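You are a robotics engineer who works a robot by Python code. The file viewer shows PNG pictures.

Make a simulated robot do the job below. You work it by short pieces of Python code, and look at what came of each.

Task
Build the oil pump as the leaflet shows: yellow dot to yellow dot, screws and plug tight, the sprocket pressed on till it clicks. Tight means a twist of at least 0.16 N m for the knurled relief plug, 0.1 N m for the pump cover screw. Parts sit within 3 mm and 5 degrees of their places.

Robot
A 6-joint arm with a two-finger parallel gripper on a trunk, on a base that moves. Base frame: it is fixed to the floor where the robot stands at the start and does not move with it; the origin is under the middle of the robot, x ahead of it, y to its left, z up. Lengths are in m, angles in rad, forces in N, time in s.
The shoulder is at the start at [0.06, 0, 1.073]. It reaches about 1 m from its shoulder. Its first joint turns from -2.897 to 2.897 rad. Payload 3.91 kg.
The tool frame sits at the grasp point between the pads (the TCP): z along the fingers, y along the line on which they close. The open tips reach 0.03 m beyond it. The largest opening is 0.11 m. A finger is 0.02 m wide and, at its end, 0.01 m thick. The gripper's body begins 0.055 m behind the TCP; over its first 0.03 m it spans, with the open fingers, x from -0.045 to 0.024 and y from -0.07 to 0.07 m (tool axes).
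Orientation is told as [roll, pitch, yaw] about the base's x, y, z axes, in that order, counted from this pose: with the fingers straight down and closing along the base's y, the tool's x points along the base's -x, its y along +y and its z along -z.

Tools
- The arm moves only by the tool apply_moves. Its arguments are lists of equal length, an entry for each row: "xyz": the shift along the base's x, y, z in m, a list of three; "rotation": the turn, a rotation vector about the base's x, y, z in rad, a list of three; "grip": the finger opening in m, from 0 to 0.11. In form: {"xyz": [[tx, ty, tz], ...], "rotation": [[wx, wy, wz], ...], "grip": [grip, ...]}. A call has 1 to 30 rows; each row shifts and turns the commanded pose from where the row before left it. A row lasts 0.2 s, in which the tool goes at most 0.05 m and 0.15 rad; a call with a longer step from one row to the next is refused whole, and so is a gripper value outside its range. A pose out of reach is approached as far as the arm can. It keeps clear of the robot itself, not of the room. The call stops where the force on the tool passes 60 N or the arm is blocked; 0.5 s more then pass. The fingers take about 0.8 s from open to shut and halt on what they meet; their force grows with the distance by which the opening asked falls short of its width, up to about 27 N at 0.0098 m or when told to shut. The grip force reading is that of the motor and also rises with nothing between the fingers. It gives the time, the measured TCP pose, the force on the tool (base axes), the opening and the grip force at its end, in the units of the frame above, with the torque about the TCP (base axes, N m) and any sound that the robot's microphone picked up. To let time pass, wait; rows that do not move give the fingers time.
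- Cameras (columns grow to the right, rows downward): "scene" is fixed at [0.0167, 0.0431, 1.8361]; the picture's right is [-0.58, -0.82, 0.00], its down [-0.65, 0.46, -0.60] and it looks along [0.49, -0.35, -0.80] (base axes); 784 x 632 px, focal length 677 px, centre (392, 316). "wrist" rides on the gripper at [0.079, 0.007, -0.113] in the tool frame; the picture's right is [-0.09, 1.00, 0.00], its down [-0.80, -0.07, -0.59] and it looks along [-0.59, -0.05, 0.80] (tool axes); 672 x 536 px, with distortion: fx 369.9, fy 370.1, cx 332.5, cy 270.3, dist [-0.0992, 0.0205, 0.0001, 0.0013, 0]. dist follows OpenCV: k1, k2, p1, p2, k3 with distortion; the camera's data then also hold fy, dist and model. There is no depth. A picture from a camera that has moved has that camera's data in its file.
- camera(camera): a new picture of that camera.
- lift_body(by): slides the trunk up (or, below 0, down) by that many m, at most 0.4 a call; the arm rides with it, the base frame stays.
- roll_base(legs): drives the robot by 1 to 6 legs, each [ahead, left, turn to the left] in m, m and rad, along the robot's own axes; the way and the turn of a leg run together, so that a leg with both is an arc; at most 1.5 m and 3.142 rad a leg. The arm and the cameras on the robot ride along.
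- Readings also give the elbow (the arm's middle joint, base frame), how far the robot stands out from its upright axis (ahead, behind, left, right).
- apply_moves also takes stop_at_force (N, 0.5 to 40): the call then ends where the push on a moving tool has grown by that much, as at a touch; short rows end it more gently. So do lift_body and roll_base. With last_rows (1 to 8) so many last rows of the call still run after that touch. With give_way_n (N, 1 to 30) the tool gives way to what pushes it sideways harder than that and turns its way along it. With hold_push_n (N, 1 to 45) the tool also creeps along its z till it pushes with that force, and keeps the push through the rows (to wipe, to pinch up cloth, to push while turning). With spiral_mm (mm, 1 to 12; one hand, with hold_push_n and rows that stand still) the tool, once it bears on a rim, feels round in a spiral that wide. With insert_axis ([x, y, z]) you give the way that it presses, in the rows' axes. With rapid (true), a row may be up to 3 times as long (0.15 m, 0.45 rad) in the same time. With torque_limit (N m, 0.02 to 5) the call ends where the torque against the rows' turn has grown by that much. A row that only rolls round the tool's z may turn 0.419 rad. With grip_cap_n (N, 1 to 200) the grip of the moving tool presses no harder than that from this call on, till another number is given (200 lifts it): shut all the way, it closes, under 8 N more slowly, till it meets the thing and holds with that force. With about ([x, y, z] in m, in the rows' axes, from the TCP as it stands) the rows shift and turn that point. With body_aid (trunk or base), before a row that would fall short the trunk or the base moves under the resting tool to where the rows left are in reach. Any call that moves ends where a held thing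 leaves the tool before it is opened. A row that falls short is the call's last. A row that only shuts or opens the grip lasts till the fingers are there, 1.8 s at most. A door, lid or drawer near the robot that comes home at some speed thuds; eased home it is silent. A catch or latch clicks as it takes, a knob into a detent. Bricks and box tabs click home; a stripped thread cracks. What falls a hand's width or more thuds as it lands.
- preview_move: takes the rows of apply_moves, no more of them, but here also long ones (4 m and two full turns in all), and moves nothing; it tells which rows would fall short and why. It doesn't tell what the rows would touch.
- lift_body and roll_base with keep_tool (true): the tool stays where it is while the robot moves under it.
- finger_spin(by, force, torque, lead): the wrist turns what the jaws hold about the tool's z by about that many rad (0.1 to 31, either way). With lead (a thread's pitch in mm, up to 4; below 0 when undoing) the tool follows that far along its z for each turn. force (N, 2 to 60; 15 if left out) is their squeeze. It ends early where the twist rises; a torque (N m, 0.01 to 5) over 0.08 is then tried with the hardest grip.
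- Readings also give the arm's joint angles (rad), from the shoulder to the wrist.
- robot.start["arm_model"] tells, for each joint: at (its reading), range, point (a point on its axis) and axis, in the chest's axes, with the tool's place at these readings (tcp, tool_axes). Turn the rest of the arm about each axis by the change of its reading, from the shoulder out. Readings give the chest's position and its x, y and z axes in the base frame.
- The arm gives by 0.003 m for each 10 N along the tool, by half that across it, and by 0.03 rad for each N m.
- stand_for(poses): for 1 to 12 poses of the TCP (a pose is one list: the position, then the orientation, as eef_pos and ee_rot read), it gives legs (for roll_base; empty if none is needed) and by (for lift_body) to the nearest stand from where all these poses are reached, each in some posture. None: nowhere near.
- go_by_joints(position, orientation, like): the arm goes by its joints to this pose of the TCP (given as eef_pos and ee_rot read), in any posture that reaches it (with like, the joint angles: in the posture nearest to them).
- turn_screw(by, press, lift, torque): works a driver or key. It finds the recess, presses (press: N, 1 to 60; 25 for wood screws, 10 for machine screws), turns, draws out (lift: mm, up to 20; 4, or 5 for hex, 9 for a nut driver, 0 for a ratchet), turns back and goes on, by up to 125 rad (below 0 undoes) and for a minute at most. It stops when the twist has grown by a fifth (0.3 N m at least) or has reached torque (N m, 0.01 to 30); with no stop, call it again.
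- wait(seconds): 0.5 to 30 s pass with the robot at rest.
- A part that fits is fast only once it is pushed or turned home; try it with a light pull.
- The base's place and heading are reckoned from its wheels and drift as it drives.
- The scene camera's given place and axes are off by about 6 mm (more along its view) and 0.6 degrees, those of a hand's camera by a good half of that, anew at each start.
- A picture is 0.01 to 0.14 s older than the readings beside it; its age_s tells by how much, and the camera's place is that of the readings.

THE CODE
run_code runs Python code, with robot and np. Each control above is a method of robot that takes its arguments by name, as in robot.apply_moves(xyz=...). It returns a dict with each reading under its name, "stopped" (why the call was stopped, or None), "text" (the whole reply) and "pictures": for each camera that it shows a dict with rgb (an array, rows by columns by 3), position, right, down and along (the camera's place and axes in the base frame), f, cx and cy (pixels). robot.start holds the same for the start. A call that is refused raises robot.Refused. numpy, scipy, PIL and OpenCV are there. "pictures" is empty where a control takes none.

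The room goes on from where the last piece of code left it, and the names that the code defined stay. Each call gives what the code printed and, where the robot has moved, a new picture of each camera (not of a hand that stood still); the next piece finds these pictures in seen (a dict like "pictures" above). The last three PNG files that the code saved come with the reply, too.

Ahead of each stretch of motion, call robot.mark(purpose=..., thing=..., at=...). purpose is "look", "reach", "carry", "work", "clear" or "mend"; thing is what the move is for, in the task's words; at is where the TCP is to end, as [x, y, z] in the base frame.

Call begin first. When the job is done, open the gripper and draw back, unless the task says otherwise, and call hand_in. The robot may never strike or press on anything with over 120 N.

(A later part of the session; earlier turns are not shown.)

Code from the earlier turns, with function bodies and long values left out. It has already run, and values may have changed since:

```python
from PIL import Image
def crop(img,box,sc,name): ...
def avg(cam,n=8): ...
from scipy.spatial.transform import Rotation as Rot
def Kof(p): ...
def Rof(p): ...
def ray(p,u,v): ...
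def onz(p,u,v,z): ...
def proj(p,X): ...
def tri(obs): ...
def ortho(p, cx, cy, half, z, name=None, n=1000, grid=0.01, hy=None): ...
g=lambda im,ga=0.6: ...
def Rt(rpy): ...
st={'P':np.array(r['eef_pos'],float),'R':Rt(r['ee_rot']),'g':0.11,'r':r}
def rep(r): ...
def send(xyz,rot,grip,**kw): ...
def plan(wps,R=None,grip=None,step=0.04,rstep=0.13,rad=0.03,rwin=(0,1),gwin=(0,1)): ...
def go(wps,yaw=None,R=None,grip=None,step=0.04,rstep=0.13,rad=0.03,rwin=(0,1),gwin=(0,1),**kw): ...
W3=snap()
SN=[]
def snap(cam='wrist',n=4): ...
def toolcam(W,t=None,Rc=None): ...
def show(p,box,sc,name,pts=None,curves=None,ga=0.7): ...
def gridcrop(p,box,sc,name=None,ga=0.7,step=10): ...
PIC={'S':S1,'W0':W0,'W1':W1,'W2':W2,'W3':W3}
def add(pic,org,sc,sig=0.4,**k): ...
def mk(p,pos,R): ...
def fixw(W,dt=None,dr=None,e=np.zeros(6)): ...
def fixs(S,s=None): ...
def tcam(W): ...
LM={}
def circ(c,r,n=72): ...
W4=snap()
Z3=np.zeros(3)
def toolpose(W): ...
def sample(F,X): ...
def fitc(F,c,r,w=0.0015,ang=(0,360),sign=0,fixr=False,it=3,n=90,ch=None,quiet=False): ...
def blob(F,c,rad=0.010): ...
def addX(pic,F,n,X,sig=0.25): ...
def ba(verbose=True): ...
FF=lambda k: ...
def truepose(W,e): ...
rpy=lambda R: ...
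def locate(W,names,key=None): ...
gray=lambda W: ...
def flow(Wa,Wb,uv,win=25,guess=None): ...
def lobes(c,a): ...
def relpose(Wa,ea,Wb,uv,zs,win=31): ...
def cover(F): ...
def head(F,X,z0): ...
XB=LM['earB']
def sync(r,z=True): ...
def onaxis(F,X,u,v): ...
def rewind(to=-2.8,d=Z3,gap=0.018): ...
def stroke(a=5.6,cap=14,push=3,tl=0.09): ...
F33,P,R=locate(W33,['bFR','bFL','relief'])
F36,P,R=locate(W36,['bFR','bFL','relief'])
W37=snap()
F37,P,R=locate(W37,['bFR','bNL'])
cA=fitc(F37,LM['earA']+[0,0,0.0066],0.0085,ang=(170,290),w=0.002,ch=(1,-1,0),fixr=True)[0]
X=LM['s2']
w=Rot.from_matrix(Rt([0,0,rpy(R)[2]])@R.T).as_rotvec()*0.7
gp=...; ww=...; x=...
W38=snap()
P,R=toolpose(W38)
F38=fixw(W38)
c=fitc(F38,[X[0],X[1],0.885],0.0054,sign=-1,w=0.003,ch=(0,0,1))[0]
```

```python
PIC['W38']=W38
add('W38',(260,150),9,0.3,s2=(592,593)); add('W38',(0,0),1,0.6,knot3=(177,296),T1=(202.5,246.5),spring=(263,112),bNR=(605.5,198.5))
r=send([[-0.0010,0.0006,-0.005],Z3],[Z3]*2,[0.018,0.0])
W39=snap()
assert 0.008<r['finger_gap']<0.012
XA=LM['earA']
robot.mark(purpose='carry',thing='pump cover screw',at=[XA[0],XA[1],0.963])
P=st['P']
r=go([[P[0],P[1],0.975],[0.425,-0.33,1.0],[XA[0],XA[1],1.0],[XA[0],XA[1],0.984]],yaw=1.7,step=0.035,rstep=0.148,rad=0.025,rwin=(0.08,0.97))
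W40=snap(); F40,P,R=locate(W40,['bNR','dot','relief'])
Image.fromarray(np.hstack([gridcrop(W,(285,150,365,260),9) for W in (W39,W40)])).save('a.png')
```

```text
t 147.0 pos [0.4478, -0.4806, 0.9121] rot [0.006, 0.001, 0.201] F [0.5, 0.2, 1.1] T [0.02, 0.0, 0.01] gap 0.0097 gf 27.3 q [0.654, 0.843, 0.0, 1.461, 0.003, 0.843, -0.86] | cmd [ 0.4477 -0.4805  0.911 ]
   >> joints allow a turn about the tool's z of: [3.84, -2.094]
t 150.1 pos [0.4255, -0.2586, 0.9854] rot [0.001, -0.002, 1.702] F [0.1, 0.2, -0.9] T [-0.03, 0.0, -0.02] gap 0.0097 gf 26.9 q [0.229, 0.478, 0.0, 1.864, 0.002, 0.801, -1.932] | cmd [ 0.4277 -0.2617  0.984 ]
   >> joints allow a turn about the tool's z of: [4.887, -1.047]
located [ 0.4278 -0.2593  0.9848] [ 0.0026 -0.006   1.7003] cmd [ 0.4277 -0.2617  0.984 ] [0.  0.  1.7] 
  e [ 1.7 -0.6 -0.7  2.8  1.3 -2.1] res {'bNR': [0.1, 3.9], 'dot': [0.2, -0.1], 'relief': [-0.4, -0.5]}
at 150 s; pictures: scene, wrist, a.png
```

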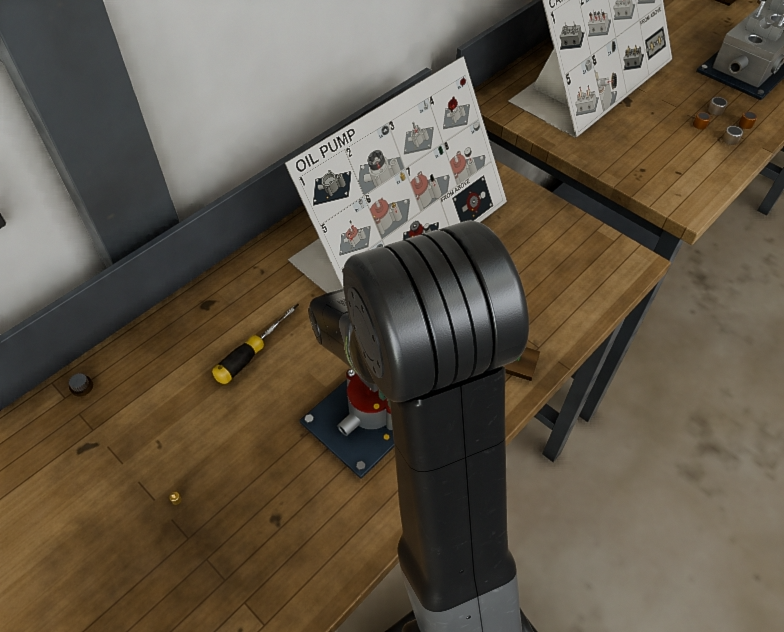

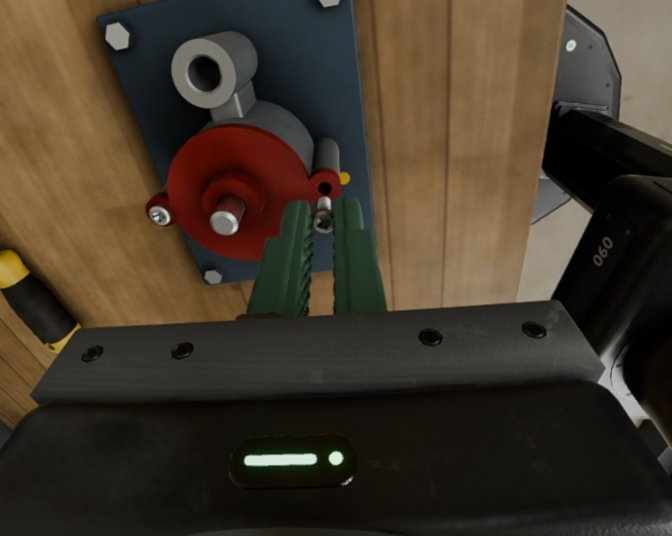

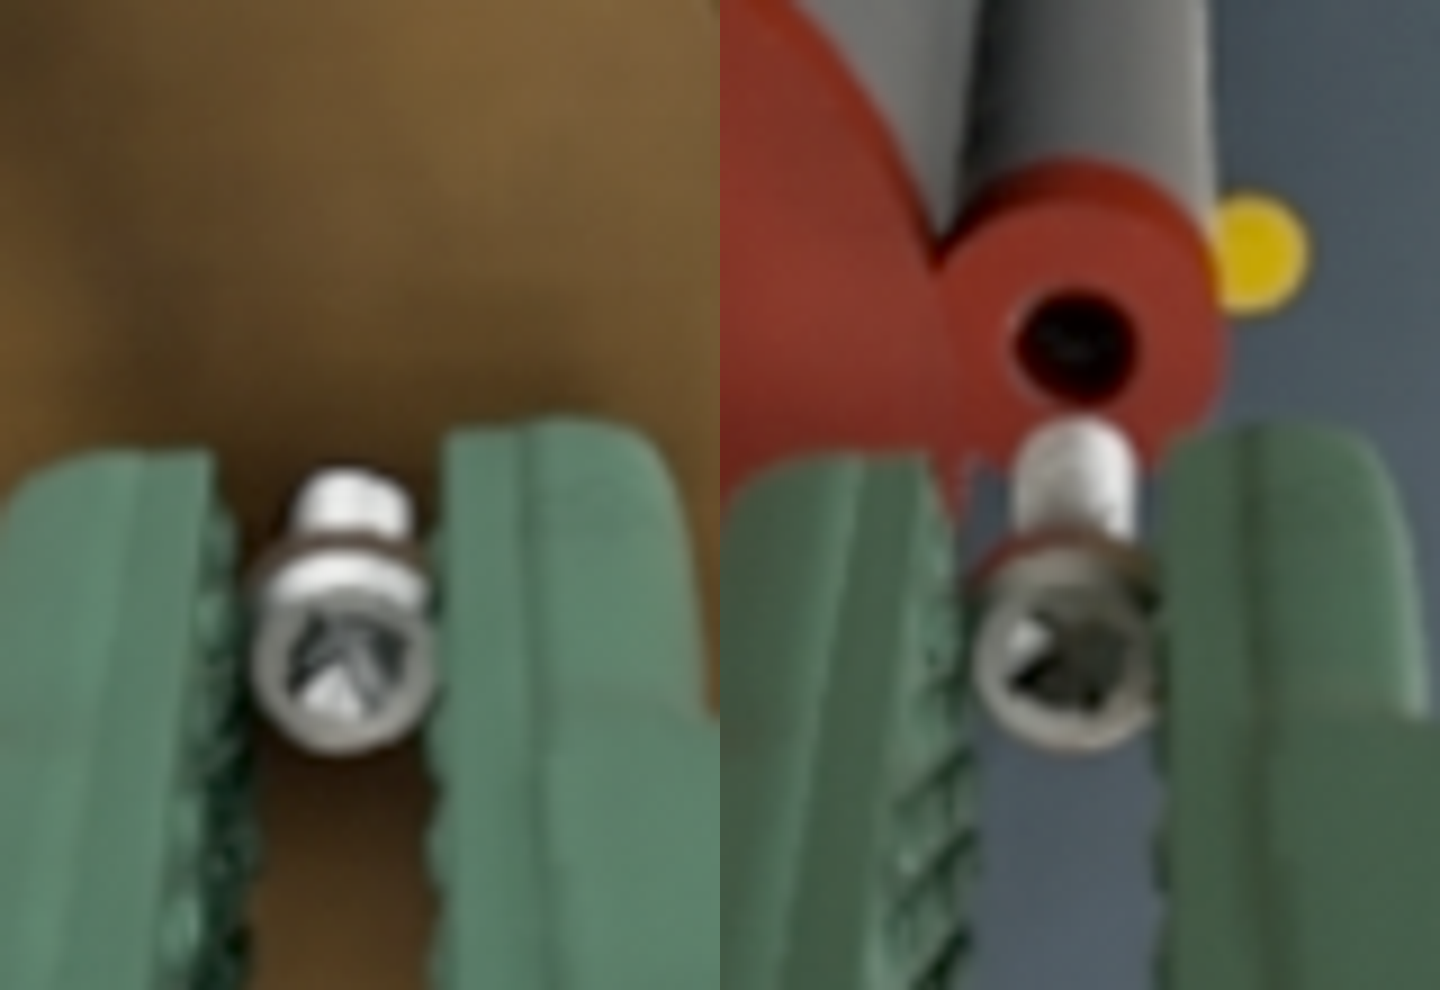

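```python
F40,P,R=locate(W40,['bFR','bFL','relief'])
hA=fitc(F40,XA+[0,0,0.0066],0.0085,ang=(150,300),w=0.001,ch=(1,0,0),fixr=True)[0]; print(hA-XA)
HS=np.array([0.0001,0.0,0.0468]); TA=XA+[-0.0001,-0.0001,0.0066]
err=TA-(P+R@HS); print(err)
r=go([st['P']+[err[0]*.6,err[1]*.6,err[2]+0.0025]],step=0.004)
W41=snap(); F41,P,R=locate(W41,['bFR','bFL','relief'])
err=TA-(P+R@HS); print('err',err)
show(F41,(280,150,370,250),10,'a.png',curves=[circ(TA,0.0033,18)])
```

```text
located [ 0.4274 -0.2595  0.9856] [ 0.0018 -0.0014  1.7016] cmd [ 0.4277 -0.2617  0.984 ] [0.  0.  1.7] 
  e [ 1.3 -0.8  0.1 -1.7 -0.2 -0.8] res {'bFR': [-0.0, -0.1], 'bFL': [0.0, -0.1], 'relief': [-0.0, 0.1]}
  circle [ 0.4274 -0.262   0.9289] r 0.0085 inl 62 / 90
[-0.0003 -0.0002  0.0066]
[ 0.0003 -0.0022 -0.01  ]
t 150.8 pos [0.4281, -0.2613, 0.9775] rot [0.001, -0.004, 1.701] F [0.4, 0.2, -0.1] T [0.0, -0.01, 0.01] gap 0.0097 gf 27.0 q [0.232, 0.499, 0.0, 1.866, 0.002, 0.778, -1.934] | cmd [ 0.4278 -0.2631  0.9765]
   >> joints allow a turn about the tool's z of: [4.887, -1.047]
located [ 0.4286 -0.2611  0.9764] [ 0.0015 -0.0006  1.6993] cmd [ 0.4278 -0.2631  0.9765] [0.  0.  1.7] 
  e [ 0.5  0.4 -0.7 -2.8 -1.  -1.8] res {'bFR': [-0.1, -0.1], 'bFL': [-0.1, -0.2], 'relief': [0.1, 0.2]}
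err [-0.0009 -0.0007 -0.0008]
at 151 s; pictures: scene, wrist, a.png
```

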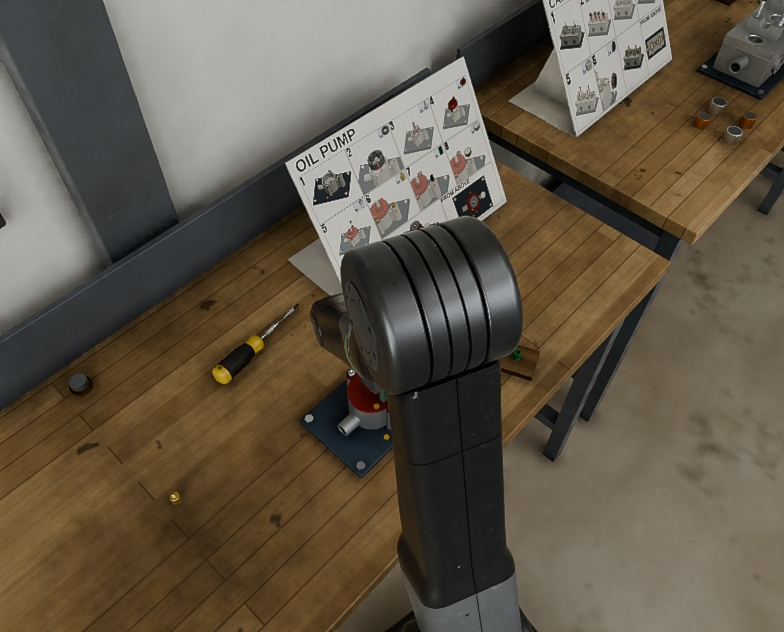

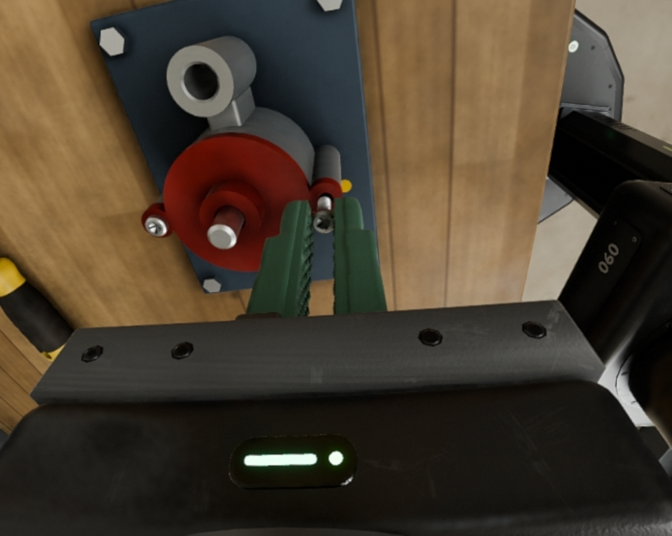

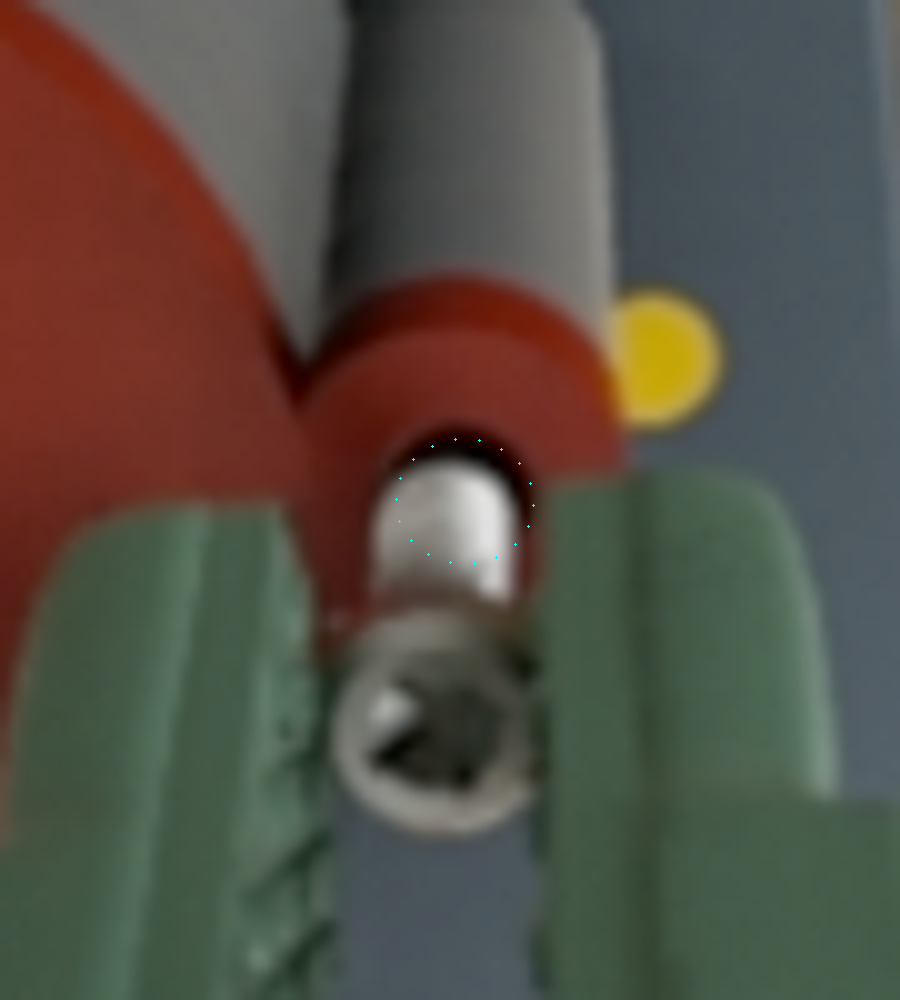

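```python
r=send([[-0.0007,-0.0005,0],[0,0,-0.001]]+[[0,0,-0.002]]*7,[Z3]*9,[0]*9,stop_at_force=4)
W42=snap(); F42,P,R=locate(W42,['bFR','bFL','relief'])
err=TA-(P+R@HS); print('err',err)
show(F42,(280,150,370,250),10,'a.png',curves=[circ([XA[0],XA[1],0.9384],0.0045,36)])
```

```text
t 153.2 pos [0.427, -0.2625, 0.9651] rot [-0.001, 0.0, 1.701] F [0.4, 0.5, -0.2] T [0.03, -0.04, 0.01] gap 0.0097 gf 27.4 q [0.236, 0.522, 0.0, 1.88, 0.0, 0.738, -1.937] | cmd [ 0.4271 -0.2636  0.9615]
   >> joints allow a turn about the tool's z of: [4.887, -1.047]
   >> stopped in row 9: the force on the tool changed by as much as was asked; the commanded pose now lies on the row's line, as far along as the tool got
located [ 0.4279 -0.2622  0.9632] [-0.0012  0.004   1.6989] cmd [ 0.4271 -0.2636  0.9615] [0.  0.  1.7] 
  e [ 0.7  0.3 -2.5 -3.7 -1.7 -2.4] res {'bFR': [-0.2, -0.0], 'bFL': [-0.1, -0.3], 'relief': [0.2, 0.2]}
err [-0.0004  0.0007  0.0125]
at 153 s; pictures: scene, wrist, a.png
```

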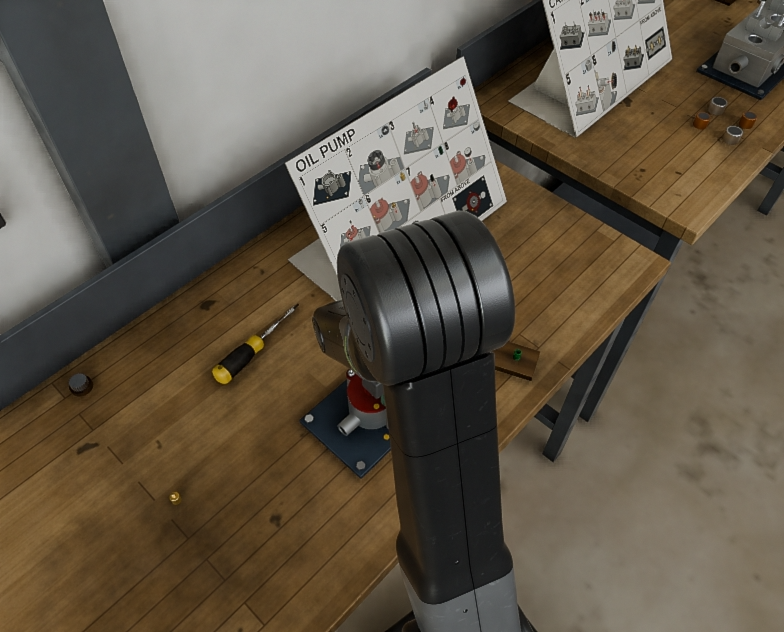

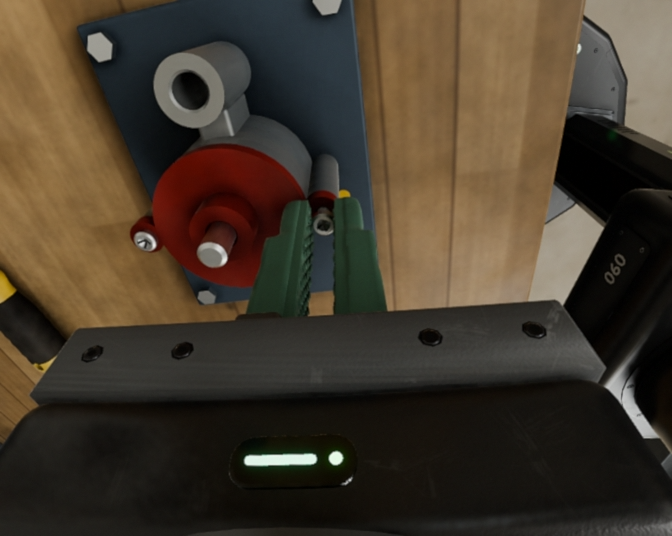

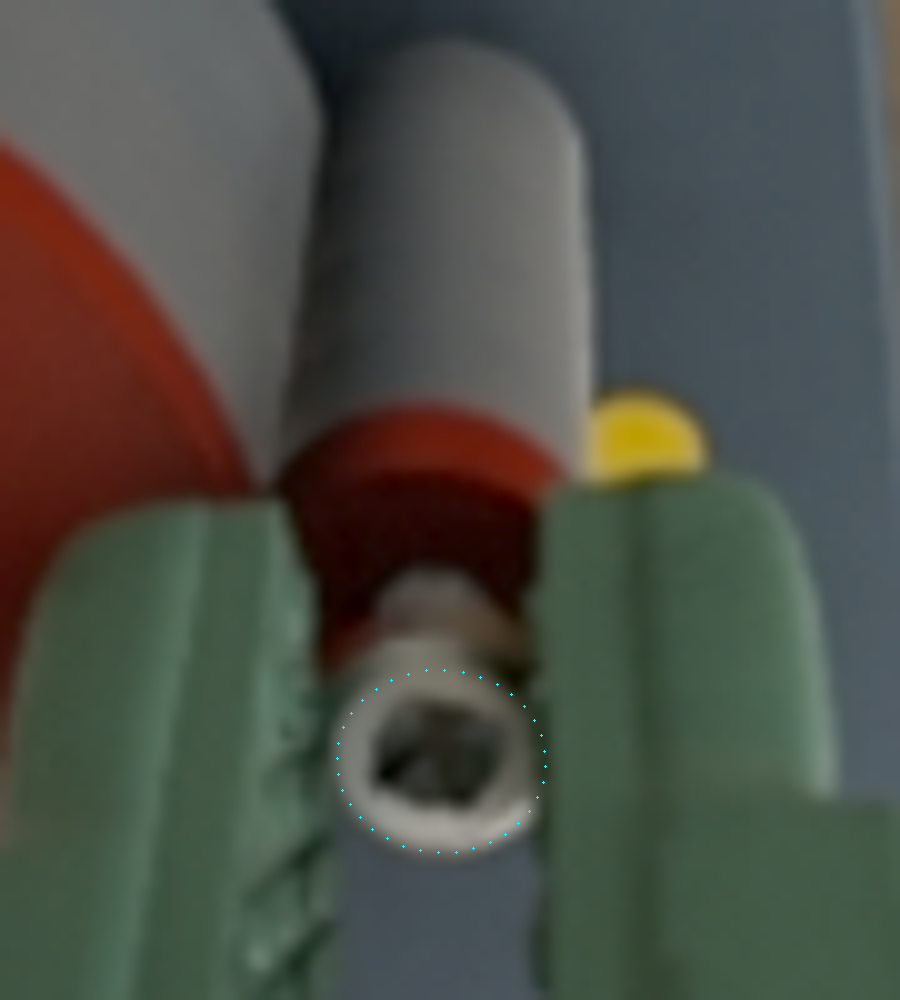

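```python
robot.mark(purpose='work',thing='pump cover screw',at=[XA[0],XA[1],0.96])
r=send([Z3]*12,[[0,0,-0.395]]*12,[0]*12,hold_push_n=4,torque_limit=0.15)
W43=snap(); F43,P,R=locate(W43,['bNR','bNL','relief']); H=head(F43,XA,0.9375); print('err',XA-(P+R@[0,0,0.028]))
show(F43,(280,150,370,250),10,'a.png',curves=[circ(H,0.0045,36)])
```

```text
t 156.3 pos [0.4281, -0.2624, 0.9624] rot [0.0, 0.012, -3.037] F [6.9, 4.9, 4.0] T [0.1, -0.14, 0.01] gap 0.0097 gf 26.6 q [0.237, 0.525, 0.0, 1.885, 0.009, 0.719, 2.793] | cmd [ 0.4271 -0.2636  0.9615]
   >> joints allow a turn about the tool's z of: [0.175, -5.76]
located [ 0.4281 -0.2618  0.963 ] [-0.0002  0.0121 -3.0354] cmd [ 0.4271 -0.2636  0.9615] [ 0.    0.   -3.04] 
  e [ 0.6  0.6 -0.7  0.2  0.3  0.7] res {'bNR': [-0.0, 0.0], 'bNL': [0.0, 0.0], 'relief': [-0.0, -0.1]}
head on axis: z 0.9374 side [-0. -0.] r 0.0045
err [-0.0008  0.     -0.0127]
at 156 s; pictures: scene, wrist, a.png
```

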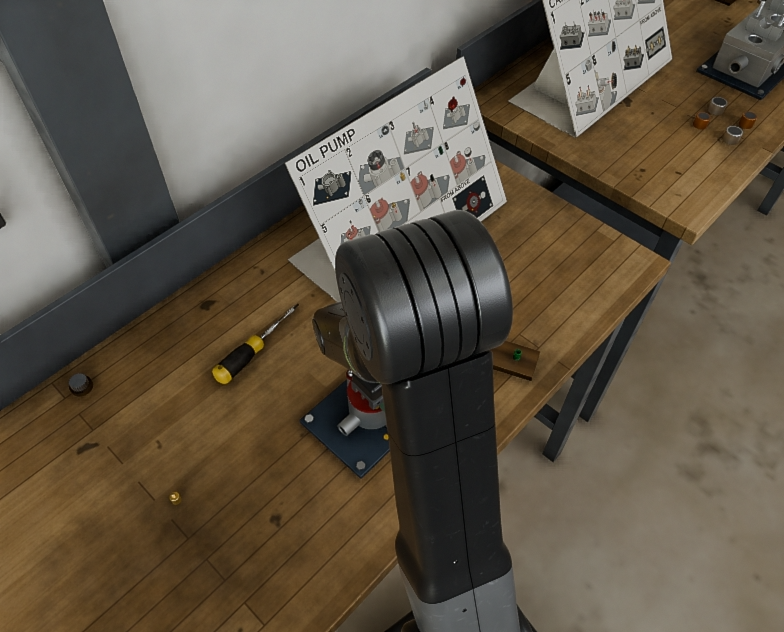

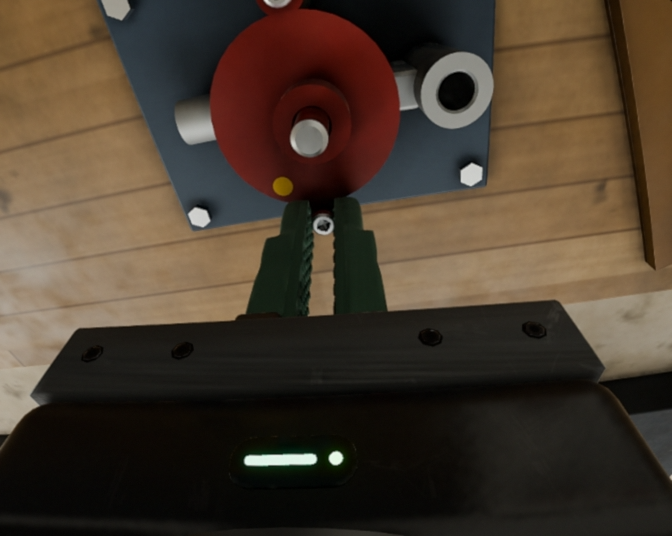

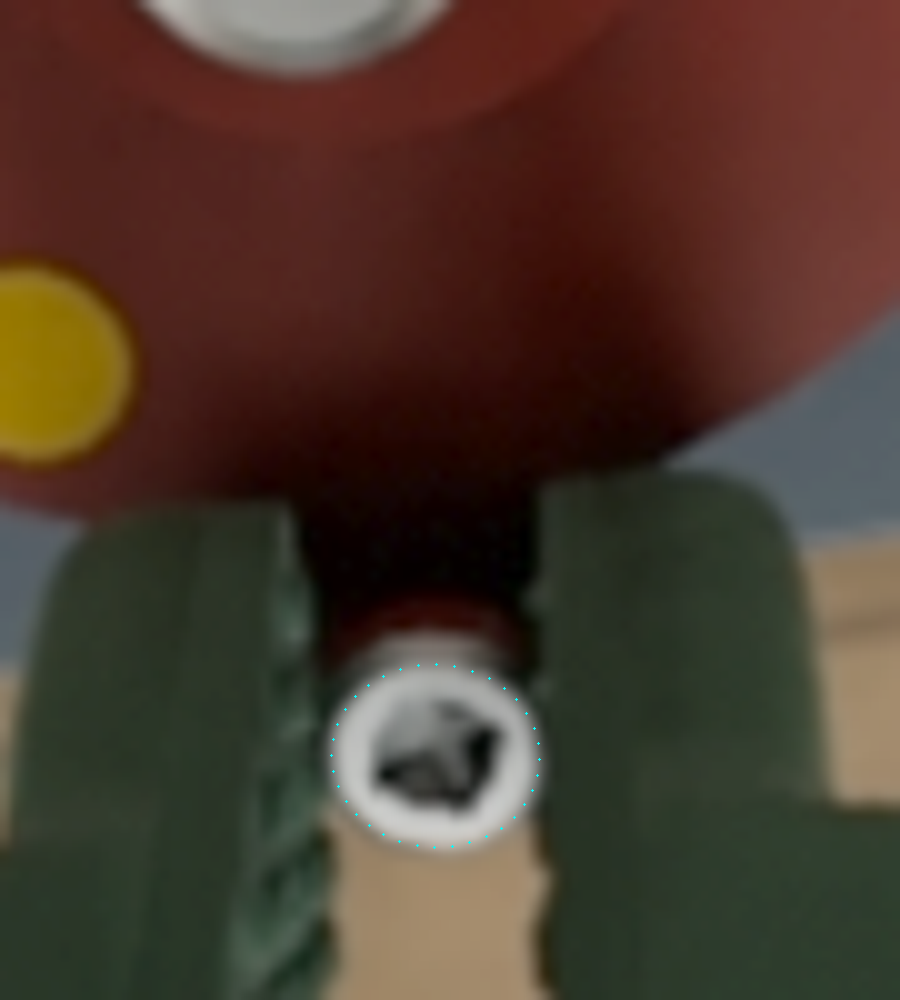

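```python
def cycle(X,lmA,lmB,zhead,turn=5.6):
    r=st['r']; a=r['joint angles'][6]+2.8; n=int(np.ceil(a/0.41))
    r=send([Z3]*(n+1),[Z3]+[[0,0,a/n]]*n,[0.017]*(n+1))
    W=snap(n=2); F,P,R=locate(W,lmA)
    w=Rot.from_matrix(Rt([0,0,rpy(R)[2]])@R.T).as_rotvec()
    zt=max(zhead+0.0262,0.9603)
    d=np.array([X[0],X[1],zt])-P; print('d',d,'w',w)
    assert np.linalg.norm(d)<0.004
    if np.linalg.norm(d)>0.0007 or np.linalg.norm(w)>0.007: r=send([d*0.7,Z3],[w*0.7,Z3],[0.017,0])
    else: r=send([Z3],[Z3],[0])
    n=int(np.ceil(turn/0.41)); dz=-min(turn/2/np.pi*0.001,zt-0.9600)
    r=send([[0,0,dz/n]]*n,[[0,0,-turn/n]]*n,[0]*n,torque_limit=0.15)
    st['R']=Rt([0,0,r['ee_rot'][2]])
    W=snap(n=2); F,P,R=locate(W,lmB); H=head(F,X,zhead-0.0009); st['P']=P.copy()
    return H[2],F
zh,F=cycle(XA,['bNR','bNL','dot'],['bNR','bNL','relief'],0.9374)
Image.fromarray(SN[-2]['rgb']).save('a.png')
```

```text
t 161.0 pos [0.4257, -0.2616, 0.9595] rot [0.004, 0.006, 2.56] F [-0.4, -0.2, 0.0] T [0.0, 0.01, 0.02] gap 0.0166 gf 0.1 q [0.232, 0.529, 0.0, 1.89, -0.009, 0.717, -2.787] | cmd [ 0.4271 -0.2636  0.9615]
   >> joints allow a turn about the tool's z of: [5.76, -0.175]
located [ 0.4222 -0.2624  0.961 ] [0.0054 0.006  2.5995] cmd [ 0.4271 -0.2636  0.9615] [0.    0.    2.553] 
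  e [-2.8 -0.6  0.6 -0.6  0.3 38.2] res {'bNR': [0.0, -0.3], 'bNL': [10.0, -0.2], 'dot': [-0.7, 13.5]}
d [0.0055 0.0007 0.0026] w [0.0077 0.0024 0.    ]
Traceback (most recent call last):
  File "code66", line 17, in <module>
    zh,F=cycle(XA,['bNR','bNL','dot'],['bNR','bNL','relief'],0.9374)
         ~~~~~^^^^^^^^^^^^^^^^^^^^^^^^^^^^^^^^^^^^^^^^^^^^^^^^^^^^^^
  File "code66", line 9, in cycle
    assert np.linalg.norm(d)<0.004
           ^^^^^^^^^^^^^^^^^^^^^^^
AssertionError
at 161 s; pictures: scene, wrist
```

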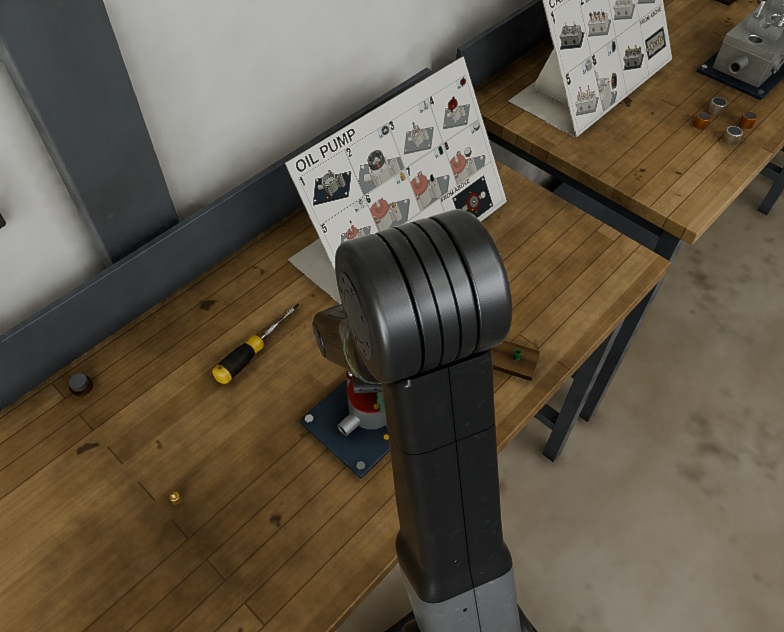

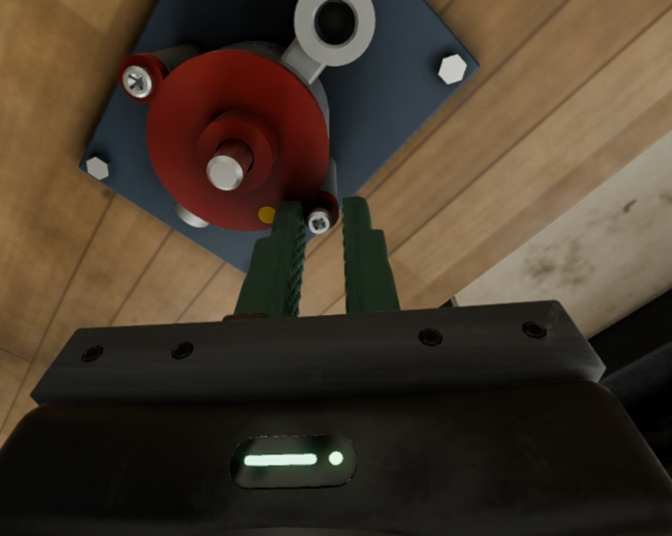

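```python
def back(gap=0.017):
    a=st['r']['joint angles'][6]+2.8; n=int(np.ceil(a/0.41))
    return send([Z3]*(n+1),[Z3]+[[0,0,a/n]]*n,[gap]*(n+1))
def fwd(X,lmA,lmB,zhead,turn=5.6):
    W=snap(n=2); F,P,R=locate(W,lmA)
    w=Rot.from_matrix(Rt([0,0,rpy(R)[2]])@R.T).as_rotvec()
    zt=max(zhead+0.0258,0.9605)
    d=np.array([X[0],X[1],zt])-P; print('d',d,'w',w)
    assert np.linalg.norm(d)<0.0045
    if np.linalg.norm(d)>0.0007 or np.linalg.norm(w)>0.007: r=send([d*0.8,Z3],[w*0.7,Z3],[0.017,0])
    else: r=send([Z3],[Z3],[0])
    n=int(np.ceil(turn/0.41)); dz=-min(turn/2/np.pi*0.001,zt-0.9600)
    r=send([[0,0,dz/n]]*n,[[0,0,-turn/n]]*n,[0]*n,torque_limit=0.15)
    st['R']=Rt([0,0,r['ee_rot'][2]])
    W=snap(n=2); F,P,R=locate(W,lmB); H=head(F,X,zhead-0.0009); st['P']=P.copy()
    return H[2],F
LA,LB=['bNR','bFL','relief'],['bNR','bNL','relief']
zh,F=fwd(XA,LA,LB,0.9374)
if 0.9360<zh<0.9370:
    back(); zh,F=fwd(XA,LA,LB,zh)
```

```text
located [ 0.4256 -0.2623  0.9611] [0.0051 0.006  2.5607] cmd [ 0.4271 -0.2636  0.9615] [0.    0.    2.553] 
  e [ 0.5 -0.4  0.7 -0.4  0.1 -0.6] res {'bNR': [0.1, 0.0], 'bFL': [-0.0, -0.0], 'relief': [-0.0, -0.0]}
d [0.0021 0.0006 0.0021] w [0.0076 0.0022 0.    ]
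t 162.0 pos [0.4269, -0.2615, 0.9636] rot [0.001, -0.005, 2.555] F [1.1, 1.9, -0.5] T [0.05, -0.05, 0.0] gap 0.0095 gf 27.6 q [0.234, 0.529, 0.0, 1.878, 0.0, 0.74, -2.793] | cmd [ 0.4288 -0.2631  0.9632]
   >> joints allow a turn about the tool's z of: [5.76, -0.175]
t 165.2 pos [0.4274, -0.2617, 0.9619] rot [0.0, -0.004, -3.047] F [-2.5, 0.0, 1.0] T [0.0, 0.09, -0.01] gap 0.0095 gf 27.1 q [0.232, 0.531, 0.0, 1.88, -0.002, 0.735, 2.817] | cmd [ 0.4288 -0.2631  0.9624]
   >> joints allow a turn about the tool's z of: [0.175, -5.76]
located [ 0.4272 -0.2618  0.9627] [ 0.0005 -0.0031 -3.0462] cmd [ 0.4288 -0.2631  0.9624] [ 0.     0.    -3.047] 
  e [ 0.4 -0.3  0.9 -0.2  0.2 -0.4] res {'bNR': [0.0, 0.1], 'bNL': [-0.0, -0.0], 'relief': [0.0, -0.0]}
head on axis: z 0.9364 side [-0.     -0.0001] r 0.0044
t 169.3 pos [0.4277, -0.2619, 0.9619] rot [0.002, -0.004, 2.579] F [1.2, -0.3, -0.1] T [-0.02, -0.03, 0.01] gap 0.0165 gf 0.1 q [0.232, 0.531, 0.0, 1.878, -0.002, 0.737, -2.808] | cmd [ 0.4272 -0.2618  0.9627]
   >> joints allow a turn about the tool's z of: [5.76, -0.175]
located [ 0.4275 -0.2618  0.9629] [ 0.0035 -0.0032  2.5777] cmd [ 0.4272 -0.2618  0.9627] [0.   0.   2.57] 
  e [ 0.2  0.2  0.2 -0.6 -0.  -0.9] res {'bNR': [0.1, 0.0], 'bFL': [-0.0, -0.1], 'relief': [-0.0, 0.0]}
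d [ 0.0002  0.0001 -0.0007] w [ 0.0013 -0.0046 -0.    ]
t 170.7 pos [0.4273, -0.2616, 0.9617] rot [-0.005, -0.005, 2.574] F [-0.2, 4.2, 1.9] T [0.09, -0.02, -0.04] gap 0.0097 gf 27.2 q [0.239, 0.534, 0.0, 1.874, 0.014, 0.735, -2.824] | cmd [ 0.4274 -0.2617  0.9622]
   >> joints allow a turn about the tool's z of: [5.76, -0.175]
t 174.0 pos [0.4268, -0.2606, 0.9602] rot [-0.009, 0.001, -3.032] F [-0.6, 2.7, 0.9] T [0.1, 0.01, 0.0] gap 0.0097 gf 26.8 q [0.239, 0.536, 0.0, 1.874, 0.014, 0.733, 2.782] | cmd [ 0.4274 -0.2617  0.9613]
   >> joints allow a turn about the tool's z of: [0.175, -5.76]
located [ 0.4281 -0.262   0.9608] [-0.0087  0.0004 -3.0314] cmd [ 0.4274 -0.2617  0.9613] [ 0.     0.    -3.032] 
  e [ 1.1 -0.7 -0.2 -0.1  0.  -0.2] res {'bNR': [-0.0, 0.0], 'bNL': [0.0, -0.0], 'relief': [0.0, -0.0]}
head on axis: z 0.9357 side [-0. -0.] r 0.0045
at 174 s; pictures: scene, wrist
```

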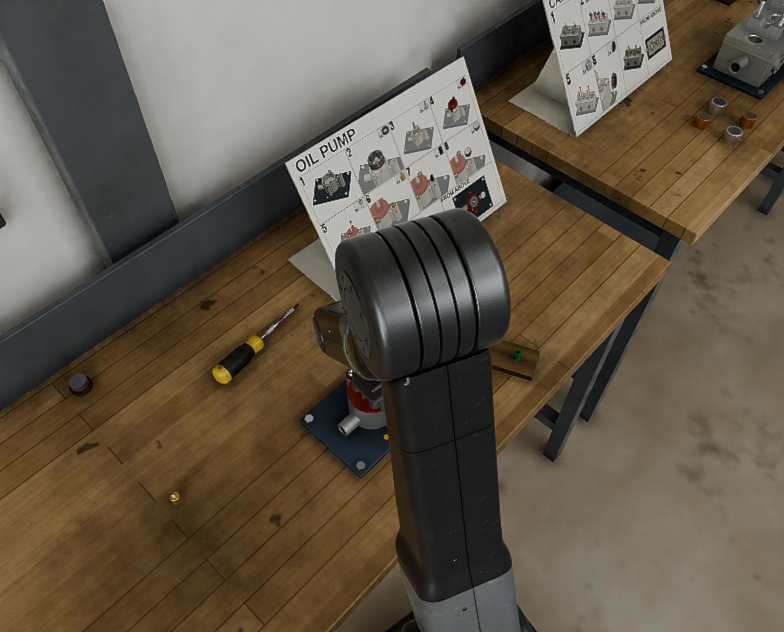

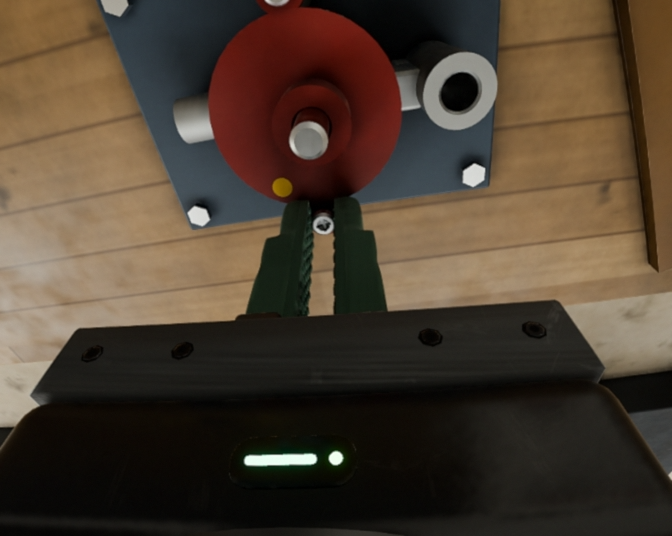

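```python
def fwd(X,lmA,lmB,zhead,turn=5.65):
    W=snap(n=2); F,P,R=locate(W,lmA)
    w=Rot.from_matrix(Rt([0,0,rpy(R)[2]])@R.T).as_rotvec()
    zt=max(zhead+0.0256,0.9602)
    d=np.array([X[0],X[1],zt])-P; print('d',d,'w',w)
    assert np.linalg.norm(d)<0.0045
    w=w*0.5 if np.linalg.norm(w)>0.008 else Z3
    if np.linalg.norm(d)>0.0008 or w.any(): r=send([d*0.6,Z3],[w,Z3],[0.017,0]); zt=P[2]+0.6*d[2]
    else: r=send([Z3],[Z3],[0]); zt=P[2]
    n=int(np.ceil(turn/0.41)); dz=-max(0,min(turn/2/np.pi*0.001,zt-0.9601))
    r=send([[0,0,dz/n]]*n,[[0,0,-turn/n]]*n,[0]*n,torque_limit=0.15)
    st['R']=Rt([0,0,r['ee_rot'][2]])
    W=snap(n=3); F,P,R=locate(W,lmB); H=head(F,X,zhead-0.0009); st['P']=P.copy()
    return H[2],F
FA=[]
for i in range(3):
    back(); z1,F=fwd(XA,LA,LB,zh); FA.append(F)
    ok=zh-z1>0.0005; zh=z1
    if not ok: break
Image.fromarray(np.vstack([np.hstack([gridcrop(W,(300,195,346,245),10,ga=0.5) for W in row]) for row in (SN[-6::2],SN[-5::2])])).save('a.png')
```

```text
t 177.9 pos [0.4271, -0.262, 0.9581] rot [-0.001, 0.001, 2.559] F [0.2, 0.1, 0.6] T [0.01, 0.01, -0.02] gap 0.0167 gf 0.2 q [0.234, 0.538, 0.0, 1.881, 0.002, 0.717, -2.794] | cmd [ 0.4281 -0.262   0.9608]
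   >> joints allow a turn about the tool's z of: [5.76, -0.175]
located [ 0.4284 -0.2625  0.9593] [-0.0005  0.0024  2.5579] cmd [ 0.4281 -0.262   0.9608] [0.   0.   2.55] 
  e [ 0.9 -0.9  0.8 -0.3 -0.3 -0.6] res {'bNR': [0.0, 0.0], 'bFL': [-0.0, -0.0], 'relief': [-0.0, 0.0]}
d [-0.0007  0.0008  0.0019] w [ 0.0009  0.0023 -0.    ]
t 178.7 pos [0.4276, -0.261, 0.9596] rot [-0.003, 0.001, 2.558] F [-1.2, 0.9, 0.3] T [-0.01, 0.03, 0.03] gap 0.0101 gf 27.3 q [0.234, 0.536, 0.0, 1.885, 0.002, 0.719, -2.794] | cmd [ 0.4277 -0.2615  0.962 ]
   >> joints allow a turn about the tool's z of: [5.76, -0.175]
t 182.0 pos [0.4278, -0.2613, 0.9592] rot [-0.004, 0.003, -3.097] F [1.9, 3.1, 0.4] T [0.06, -0.01, -0.02] gap 0.0101 gf 26.9 q [0.237, 0.536, 0.0, 1.883, 0.009, 0.719, 2.854] | cmd [ 0.4277 -0.2615  0.9616]
   >> joints allow a turn about the tool's z of: [0.175, -5.76]
located [ 0.4275 -0.2619  0.9594] [-0.0038  0.0041 -3.0973] cmd [ 0.4277 -0.2615  0.9616] [ 0.     0.    -3.097] 
  e [ 0.  -0.1  0.  -0.3 -0.1 -1. ] res {'bNR': [-0.0, 0.1], 'bNL': [-0.0, -0.1], 'relief': [0.0, 0.0]}
head on axis: z 0.9348 side [-0.     -0.0001] r 0.0045
t 185.9 pos [0.4262, -0.262, 0.9599] rot [0.001, -0.005, 2.558] F [0.1, 0.0, 0.0] T [-0.03, -0.02, 0.03] gap 0.017 gf 0.1 q [0.234, 0.534, 0.0, 1.88, 0.002, 0.731, -2.794] | cmd [ 0.4275 -0.2619  0.9594]
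   >> joints allow a turn about the tool's z of: [5.76, -0.175]
located [ 0.4273 -0.2617  0.9609] [ 0.0018 -0.0047  2.5588] cmd [ 0.4275 -0.2619  0.9594] [0.    0.    2.557] 
  e [ 0.7 -0.3  0.7 -0.1 -0.3  0.2] res {'bNR': [0.0, -0.0], 'bFL': [-0.0, 0.0], 'relief': [-0.0, 0.0]}
d [ 0.0004  0.     -0.0005] w [-0.0011 -0.0049 -0.    ]
t 186.6 pos [0.4274, -0.2614, 0.9609] rot [0.0, 0.004, 2.561] F [0.6, 0.8, 1.3] T [0.01, -0.01, -0.01] gap 0.0095 gf 27.3 q [0.232, 0.532, 0.0, 1.883, -0.003, 0.724, -2.791] | cmd [ 0.4275 -0.2619  0.9594]
   >> mean force: [-0.15, 0.37, 0.43]
   >> joints allow a turn about the tool's z of: [5.76, -0.175]
t 189.9 pos [0.4277, -0.2612, 0.9607] rot [-0.004, 0.004, -3.094] F [1.6, -0.1, 3.8] T [-0.04, 0.0, 0.05] gap 0.0095 gf 27.1 q [0.234, 0.534, 0.0, 1.88, 0.007, 0.724, 2.852] | cmd [ 0.4275 -0.2619  0.9585]
   >> joints allow a turn about the tool's z of: [0.175, -5.76]
located [ 0.4279 -0.2618  0.9608] [-0.0027  0.0036 -3.0921] cmd [ 0.4275 -0.2619  0.9585] [ 0.     0.    -3.094] 
  e [ 0.2 -0.5 -0.3 -0.2  0.5  0.1] res {'bNR': [-0.0, 0.1], 'bNL': [0.1, 0.0], 'relief': [0.0, -0.1]}
head on axis: z 0.9340 side [-0. -0.] r 0.0045
t 194.4 pos [0.4267, -0.2624, 0.9594] rot [-0.002, -0.002, 2.562] F [0.5, 0.1, 0.5] T [-0.02, 0.0, 0.03] gap 0.0173 gf 0.1 q [0.236, 0.536, 0.0, 1.881, 0.003, 0.724, -2.8] | cmd [ 0.4279 -0.2618  0.9608]
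   >> joints allow a turn about the tool's z of: [5.76, -0.175]
located [ 0.4275 -0.262   0.9598] [-0.0009 -0.0006  2.5616] cmd [ 0.4279 -0.2618  0.9608] [0.    0.    2.558] 
  e [ 1.   0.5  0.3 -0.8 -0.3 -0.8] res {'bNR': [0.1, -0.0], 'bFL': [-0.0, -0.1], 'relief': [-0.1, 0.1]}
d [0.0001 0.0003 0.0004] w [-0.0011 -0.      0.    ]
t 194.9 pos [0.4268, -0.262, 0.959] rot [-0.002, -0.002, 2.562] F [0.4, 0.6, 1.2] T [0.01, 0.0, 0.03] gap 0.0097 gf 27.2 q [0.234, 0.538, 0.0, 1.881, 0.003, 0.723, -2.8] | cmd [ 0.4279 -0.2618  0.9608]
   >> mean force: [0.38, 0.31, 0.19]
   >> joints allow a turn about the tool's z of: [5.76, -0.175]
t 198.2 pos [0.4267, -0.262, 0.9591] rot [-0.003, 0.005, -3.084] F [0.3, -1.5, 0.3] T [-0.04, -0.02, 0.08] gap 0.0096 gf 26.6 q [0.234, 0.536, 0.0, 1.883, 0.003, 0.719, 2.845] | cmd [ 0.4279 -0.2618  0.9608]
   >> joints allow a turn about the tool's z of: [0.175, -5.76]
located [ 0.4275 -0.2618  0.9596] [-0.0015  0.004  -3.0832] cmd [ 0.4279 -0.2618  0.9608] [ 0.     0.    -3.084] 
  e [ 1.   0.2  0.4 -0.1  0.7 -0.2] res {'bNR': [-0.0, 0.1], 'bNL': [0.0, 0.0], 'relief': [0.0, -0.1]}
head on axis: z 0.9333 side [-0. -0.] r 0.0045
at 198 s; pictures: scene, wrist, a.png
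```

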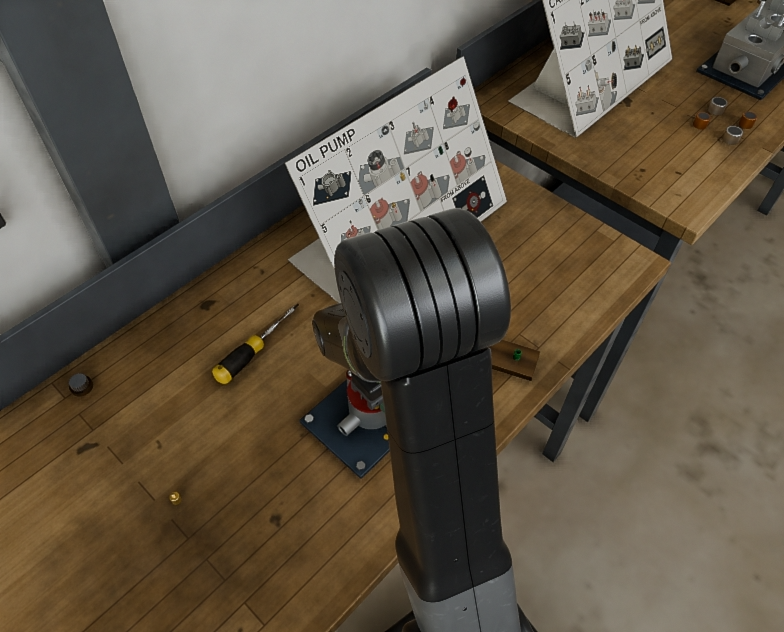

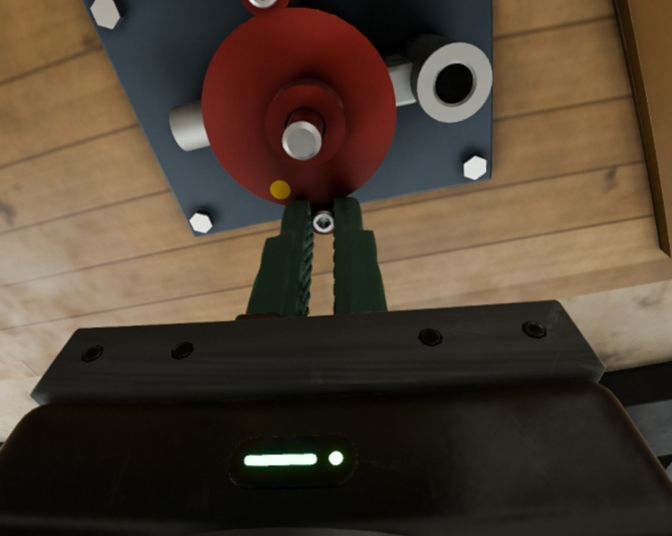

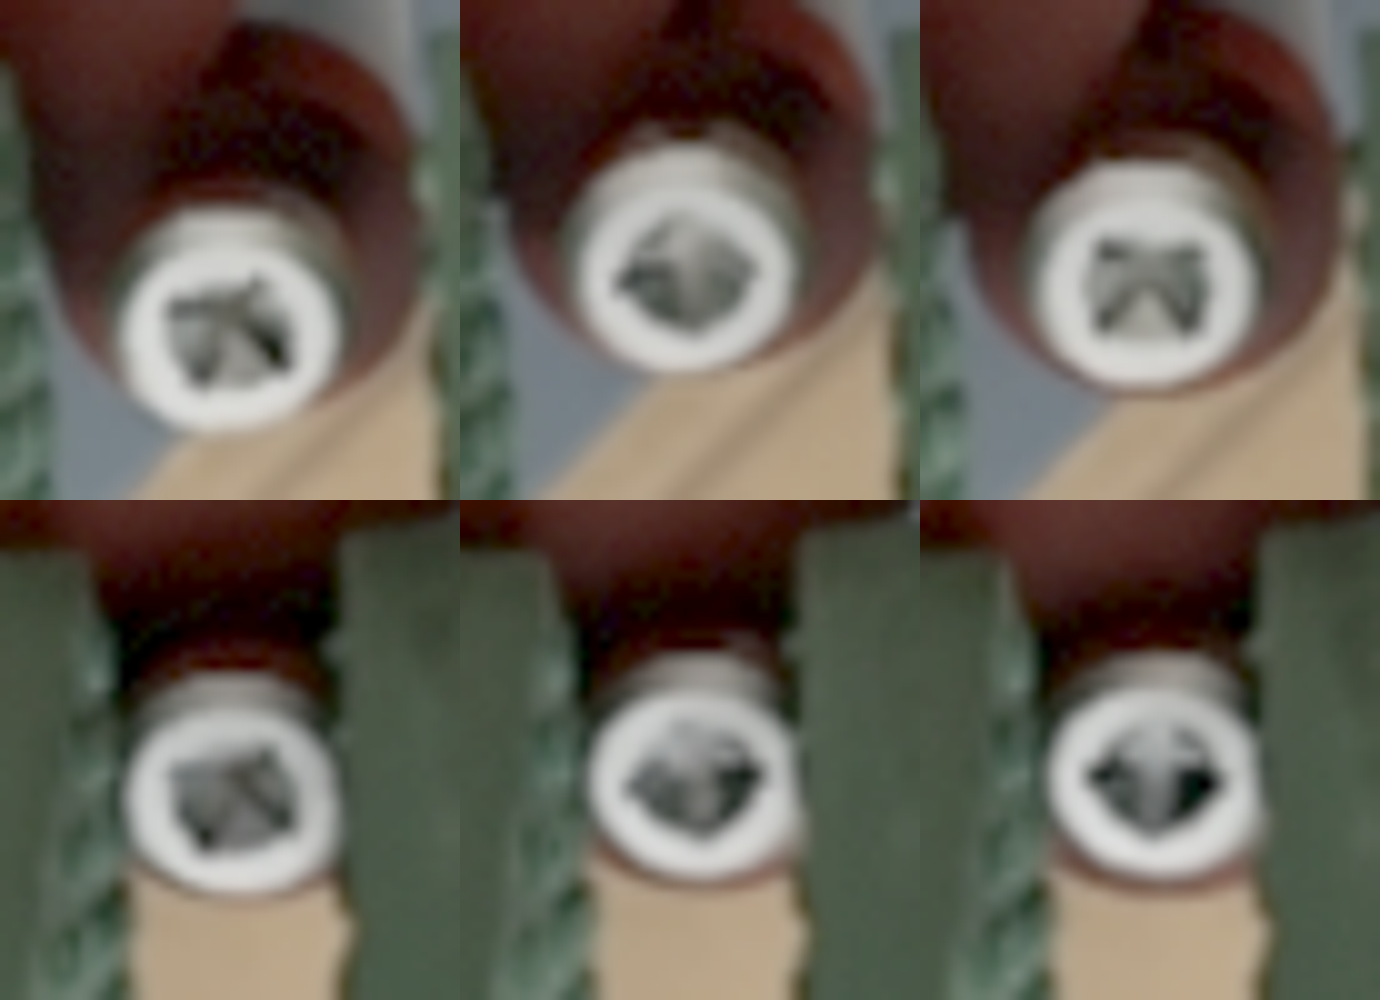

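```python
robot.mark(purpose='clear',thing='pump cover screw',at=[XA[0],XA[1],1.01])
r=send([Z3],[Z3],[0.019])
W44=snap(); F44,P,R=locate(W44,LB)
FS=FF('S'); F3=FF('W3'); F24=FF('W24'); F19=FF('W19')
print('tip',tri([(FS,195+1143/11,245+648/11),(F3,296/3.5,157/3.5)]))
print('black/steel',tri([(FS,195+1088/11,245+697/11),(F3,366/3.5,110/3.5)]))
ims=[ortho(dict(F,rgb=g(F['rgb'],.6)),0.69,-0.17,0.05,0.877,n=1400,hy=0.13) for F in (FS,F24)]
Image.fromarray(np.vstack(ims)).save('a.png')
ims=[ortho(dict(F,rgb=g(F['rgb'],.6)),0.69,-0.17,0.05,0.877,n=1400,hy=0.13) for F in (F3,F19)]
Image.fromarray(np.vstack(ims)).save('b.png')
Image.fromarray(np.hstack([gridcrop(W4,(30,35,100,95),10,ga=0.45),gridcrop(W3,(70,5,140,65),10,ga=0.45)])).save('c.png')
```

```text
t 198.9 pos [0.4267, -0.2612, 0.9596] rot [-0.005, 0.005, -3.084] F [0.4, -0.2, 0.4] T [-0.03, -0.01, -0.01] gap 0.0184 gf 0.0 q [0.234, 0.536, 0.0, 1.883, 0.005, 0.719, 2.847] | cmd [ 0.4275 -0.2618  0.9596]
   >> mean force: [0.1, 0.02, -0.67]
   >> joints allow a turn about the tool's z of: [0.175, -5.76]
located [ 0.4273 -0.2614  0.9596] [-0.0022  0.0039 -3.0836] cmd [ 0.4275 -0.2618  0.9596] [ 0.     0.    -3.084] 
  e [ 1.   0.   0.2 -0.5  0.6 -0.3] res {'bNR': [0.0, 0.2], 'bNL': [0.0, -0.0], 'relief': [-0.0, -0.1]}
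tip (array([ 0.7263, -0.2699,  0.864 ]), array([0.0002, 0.0002]))
black/steel (array([ 0.7222, -0.2569,  0.8646]), array([0.0004, 0.0004]))
at 199 s; pictures: scene, wrist, a.png, b.png, c.png
```

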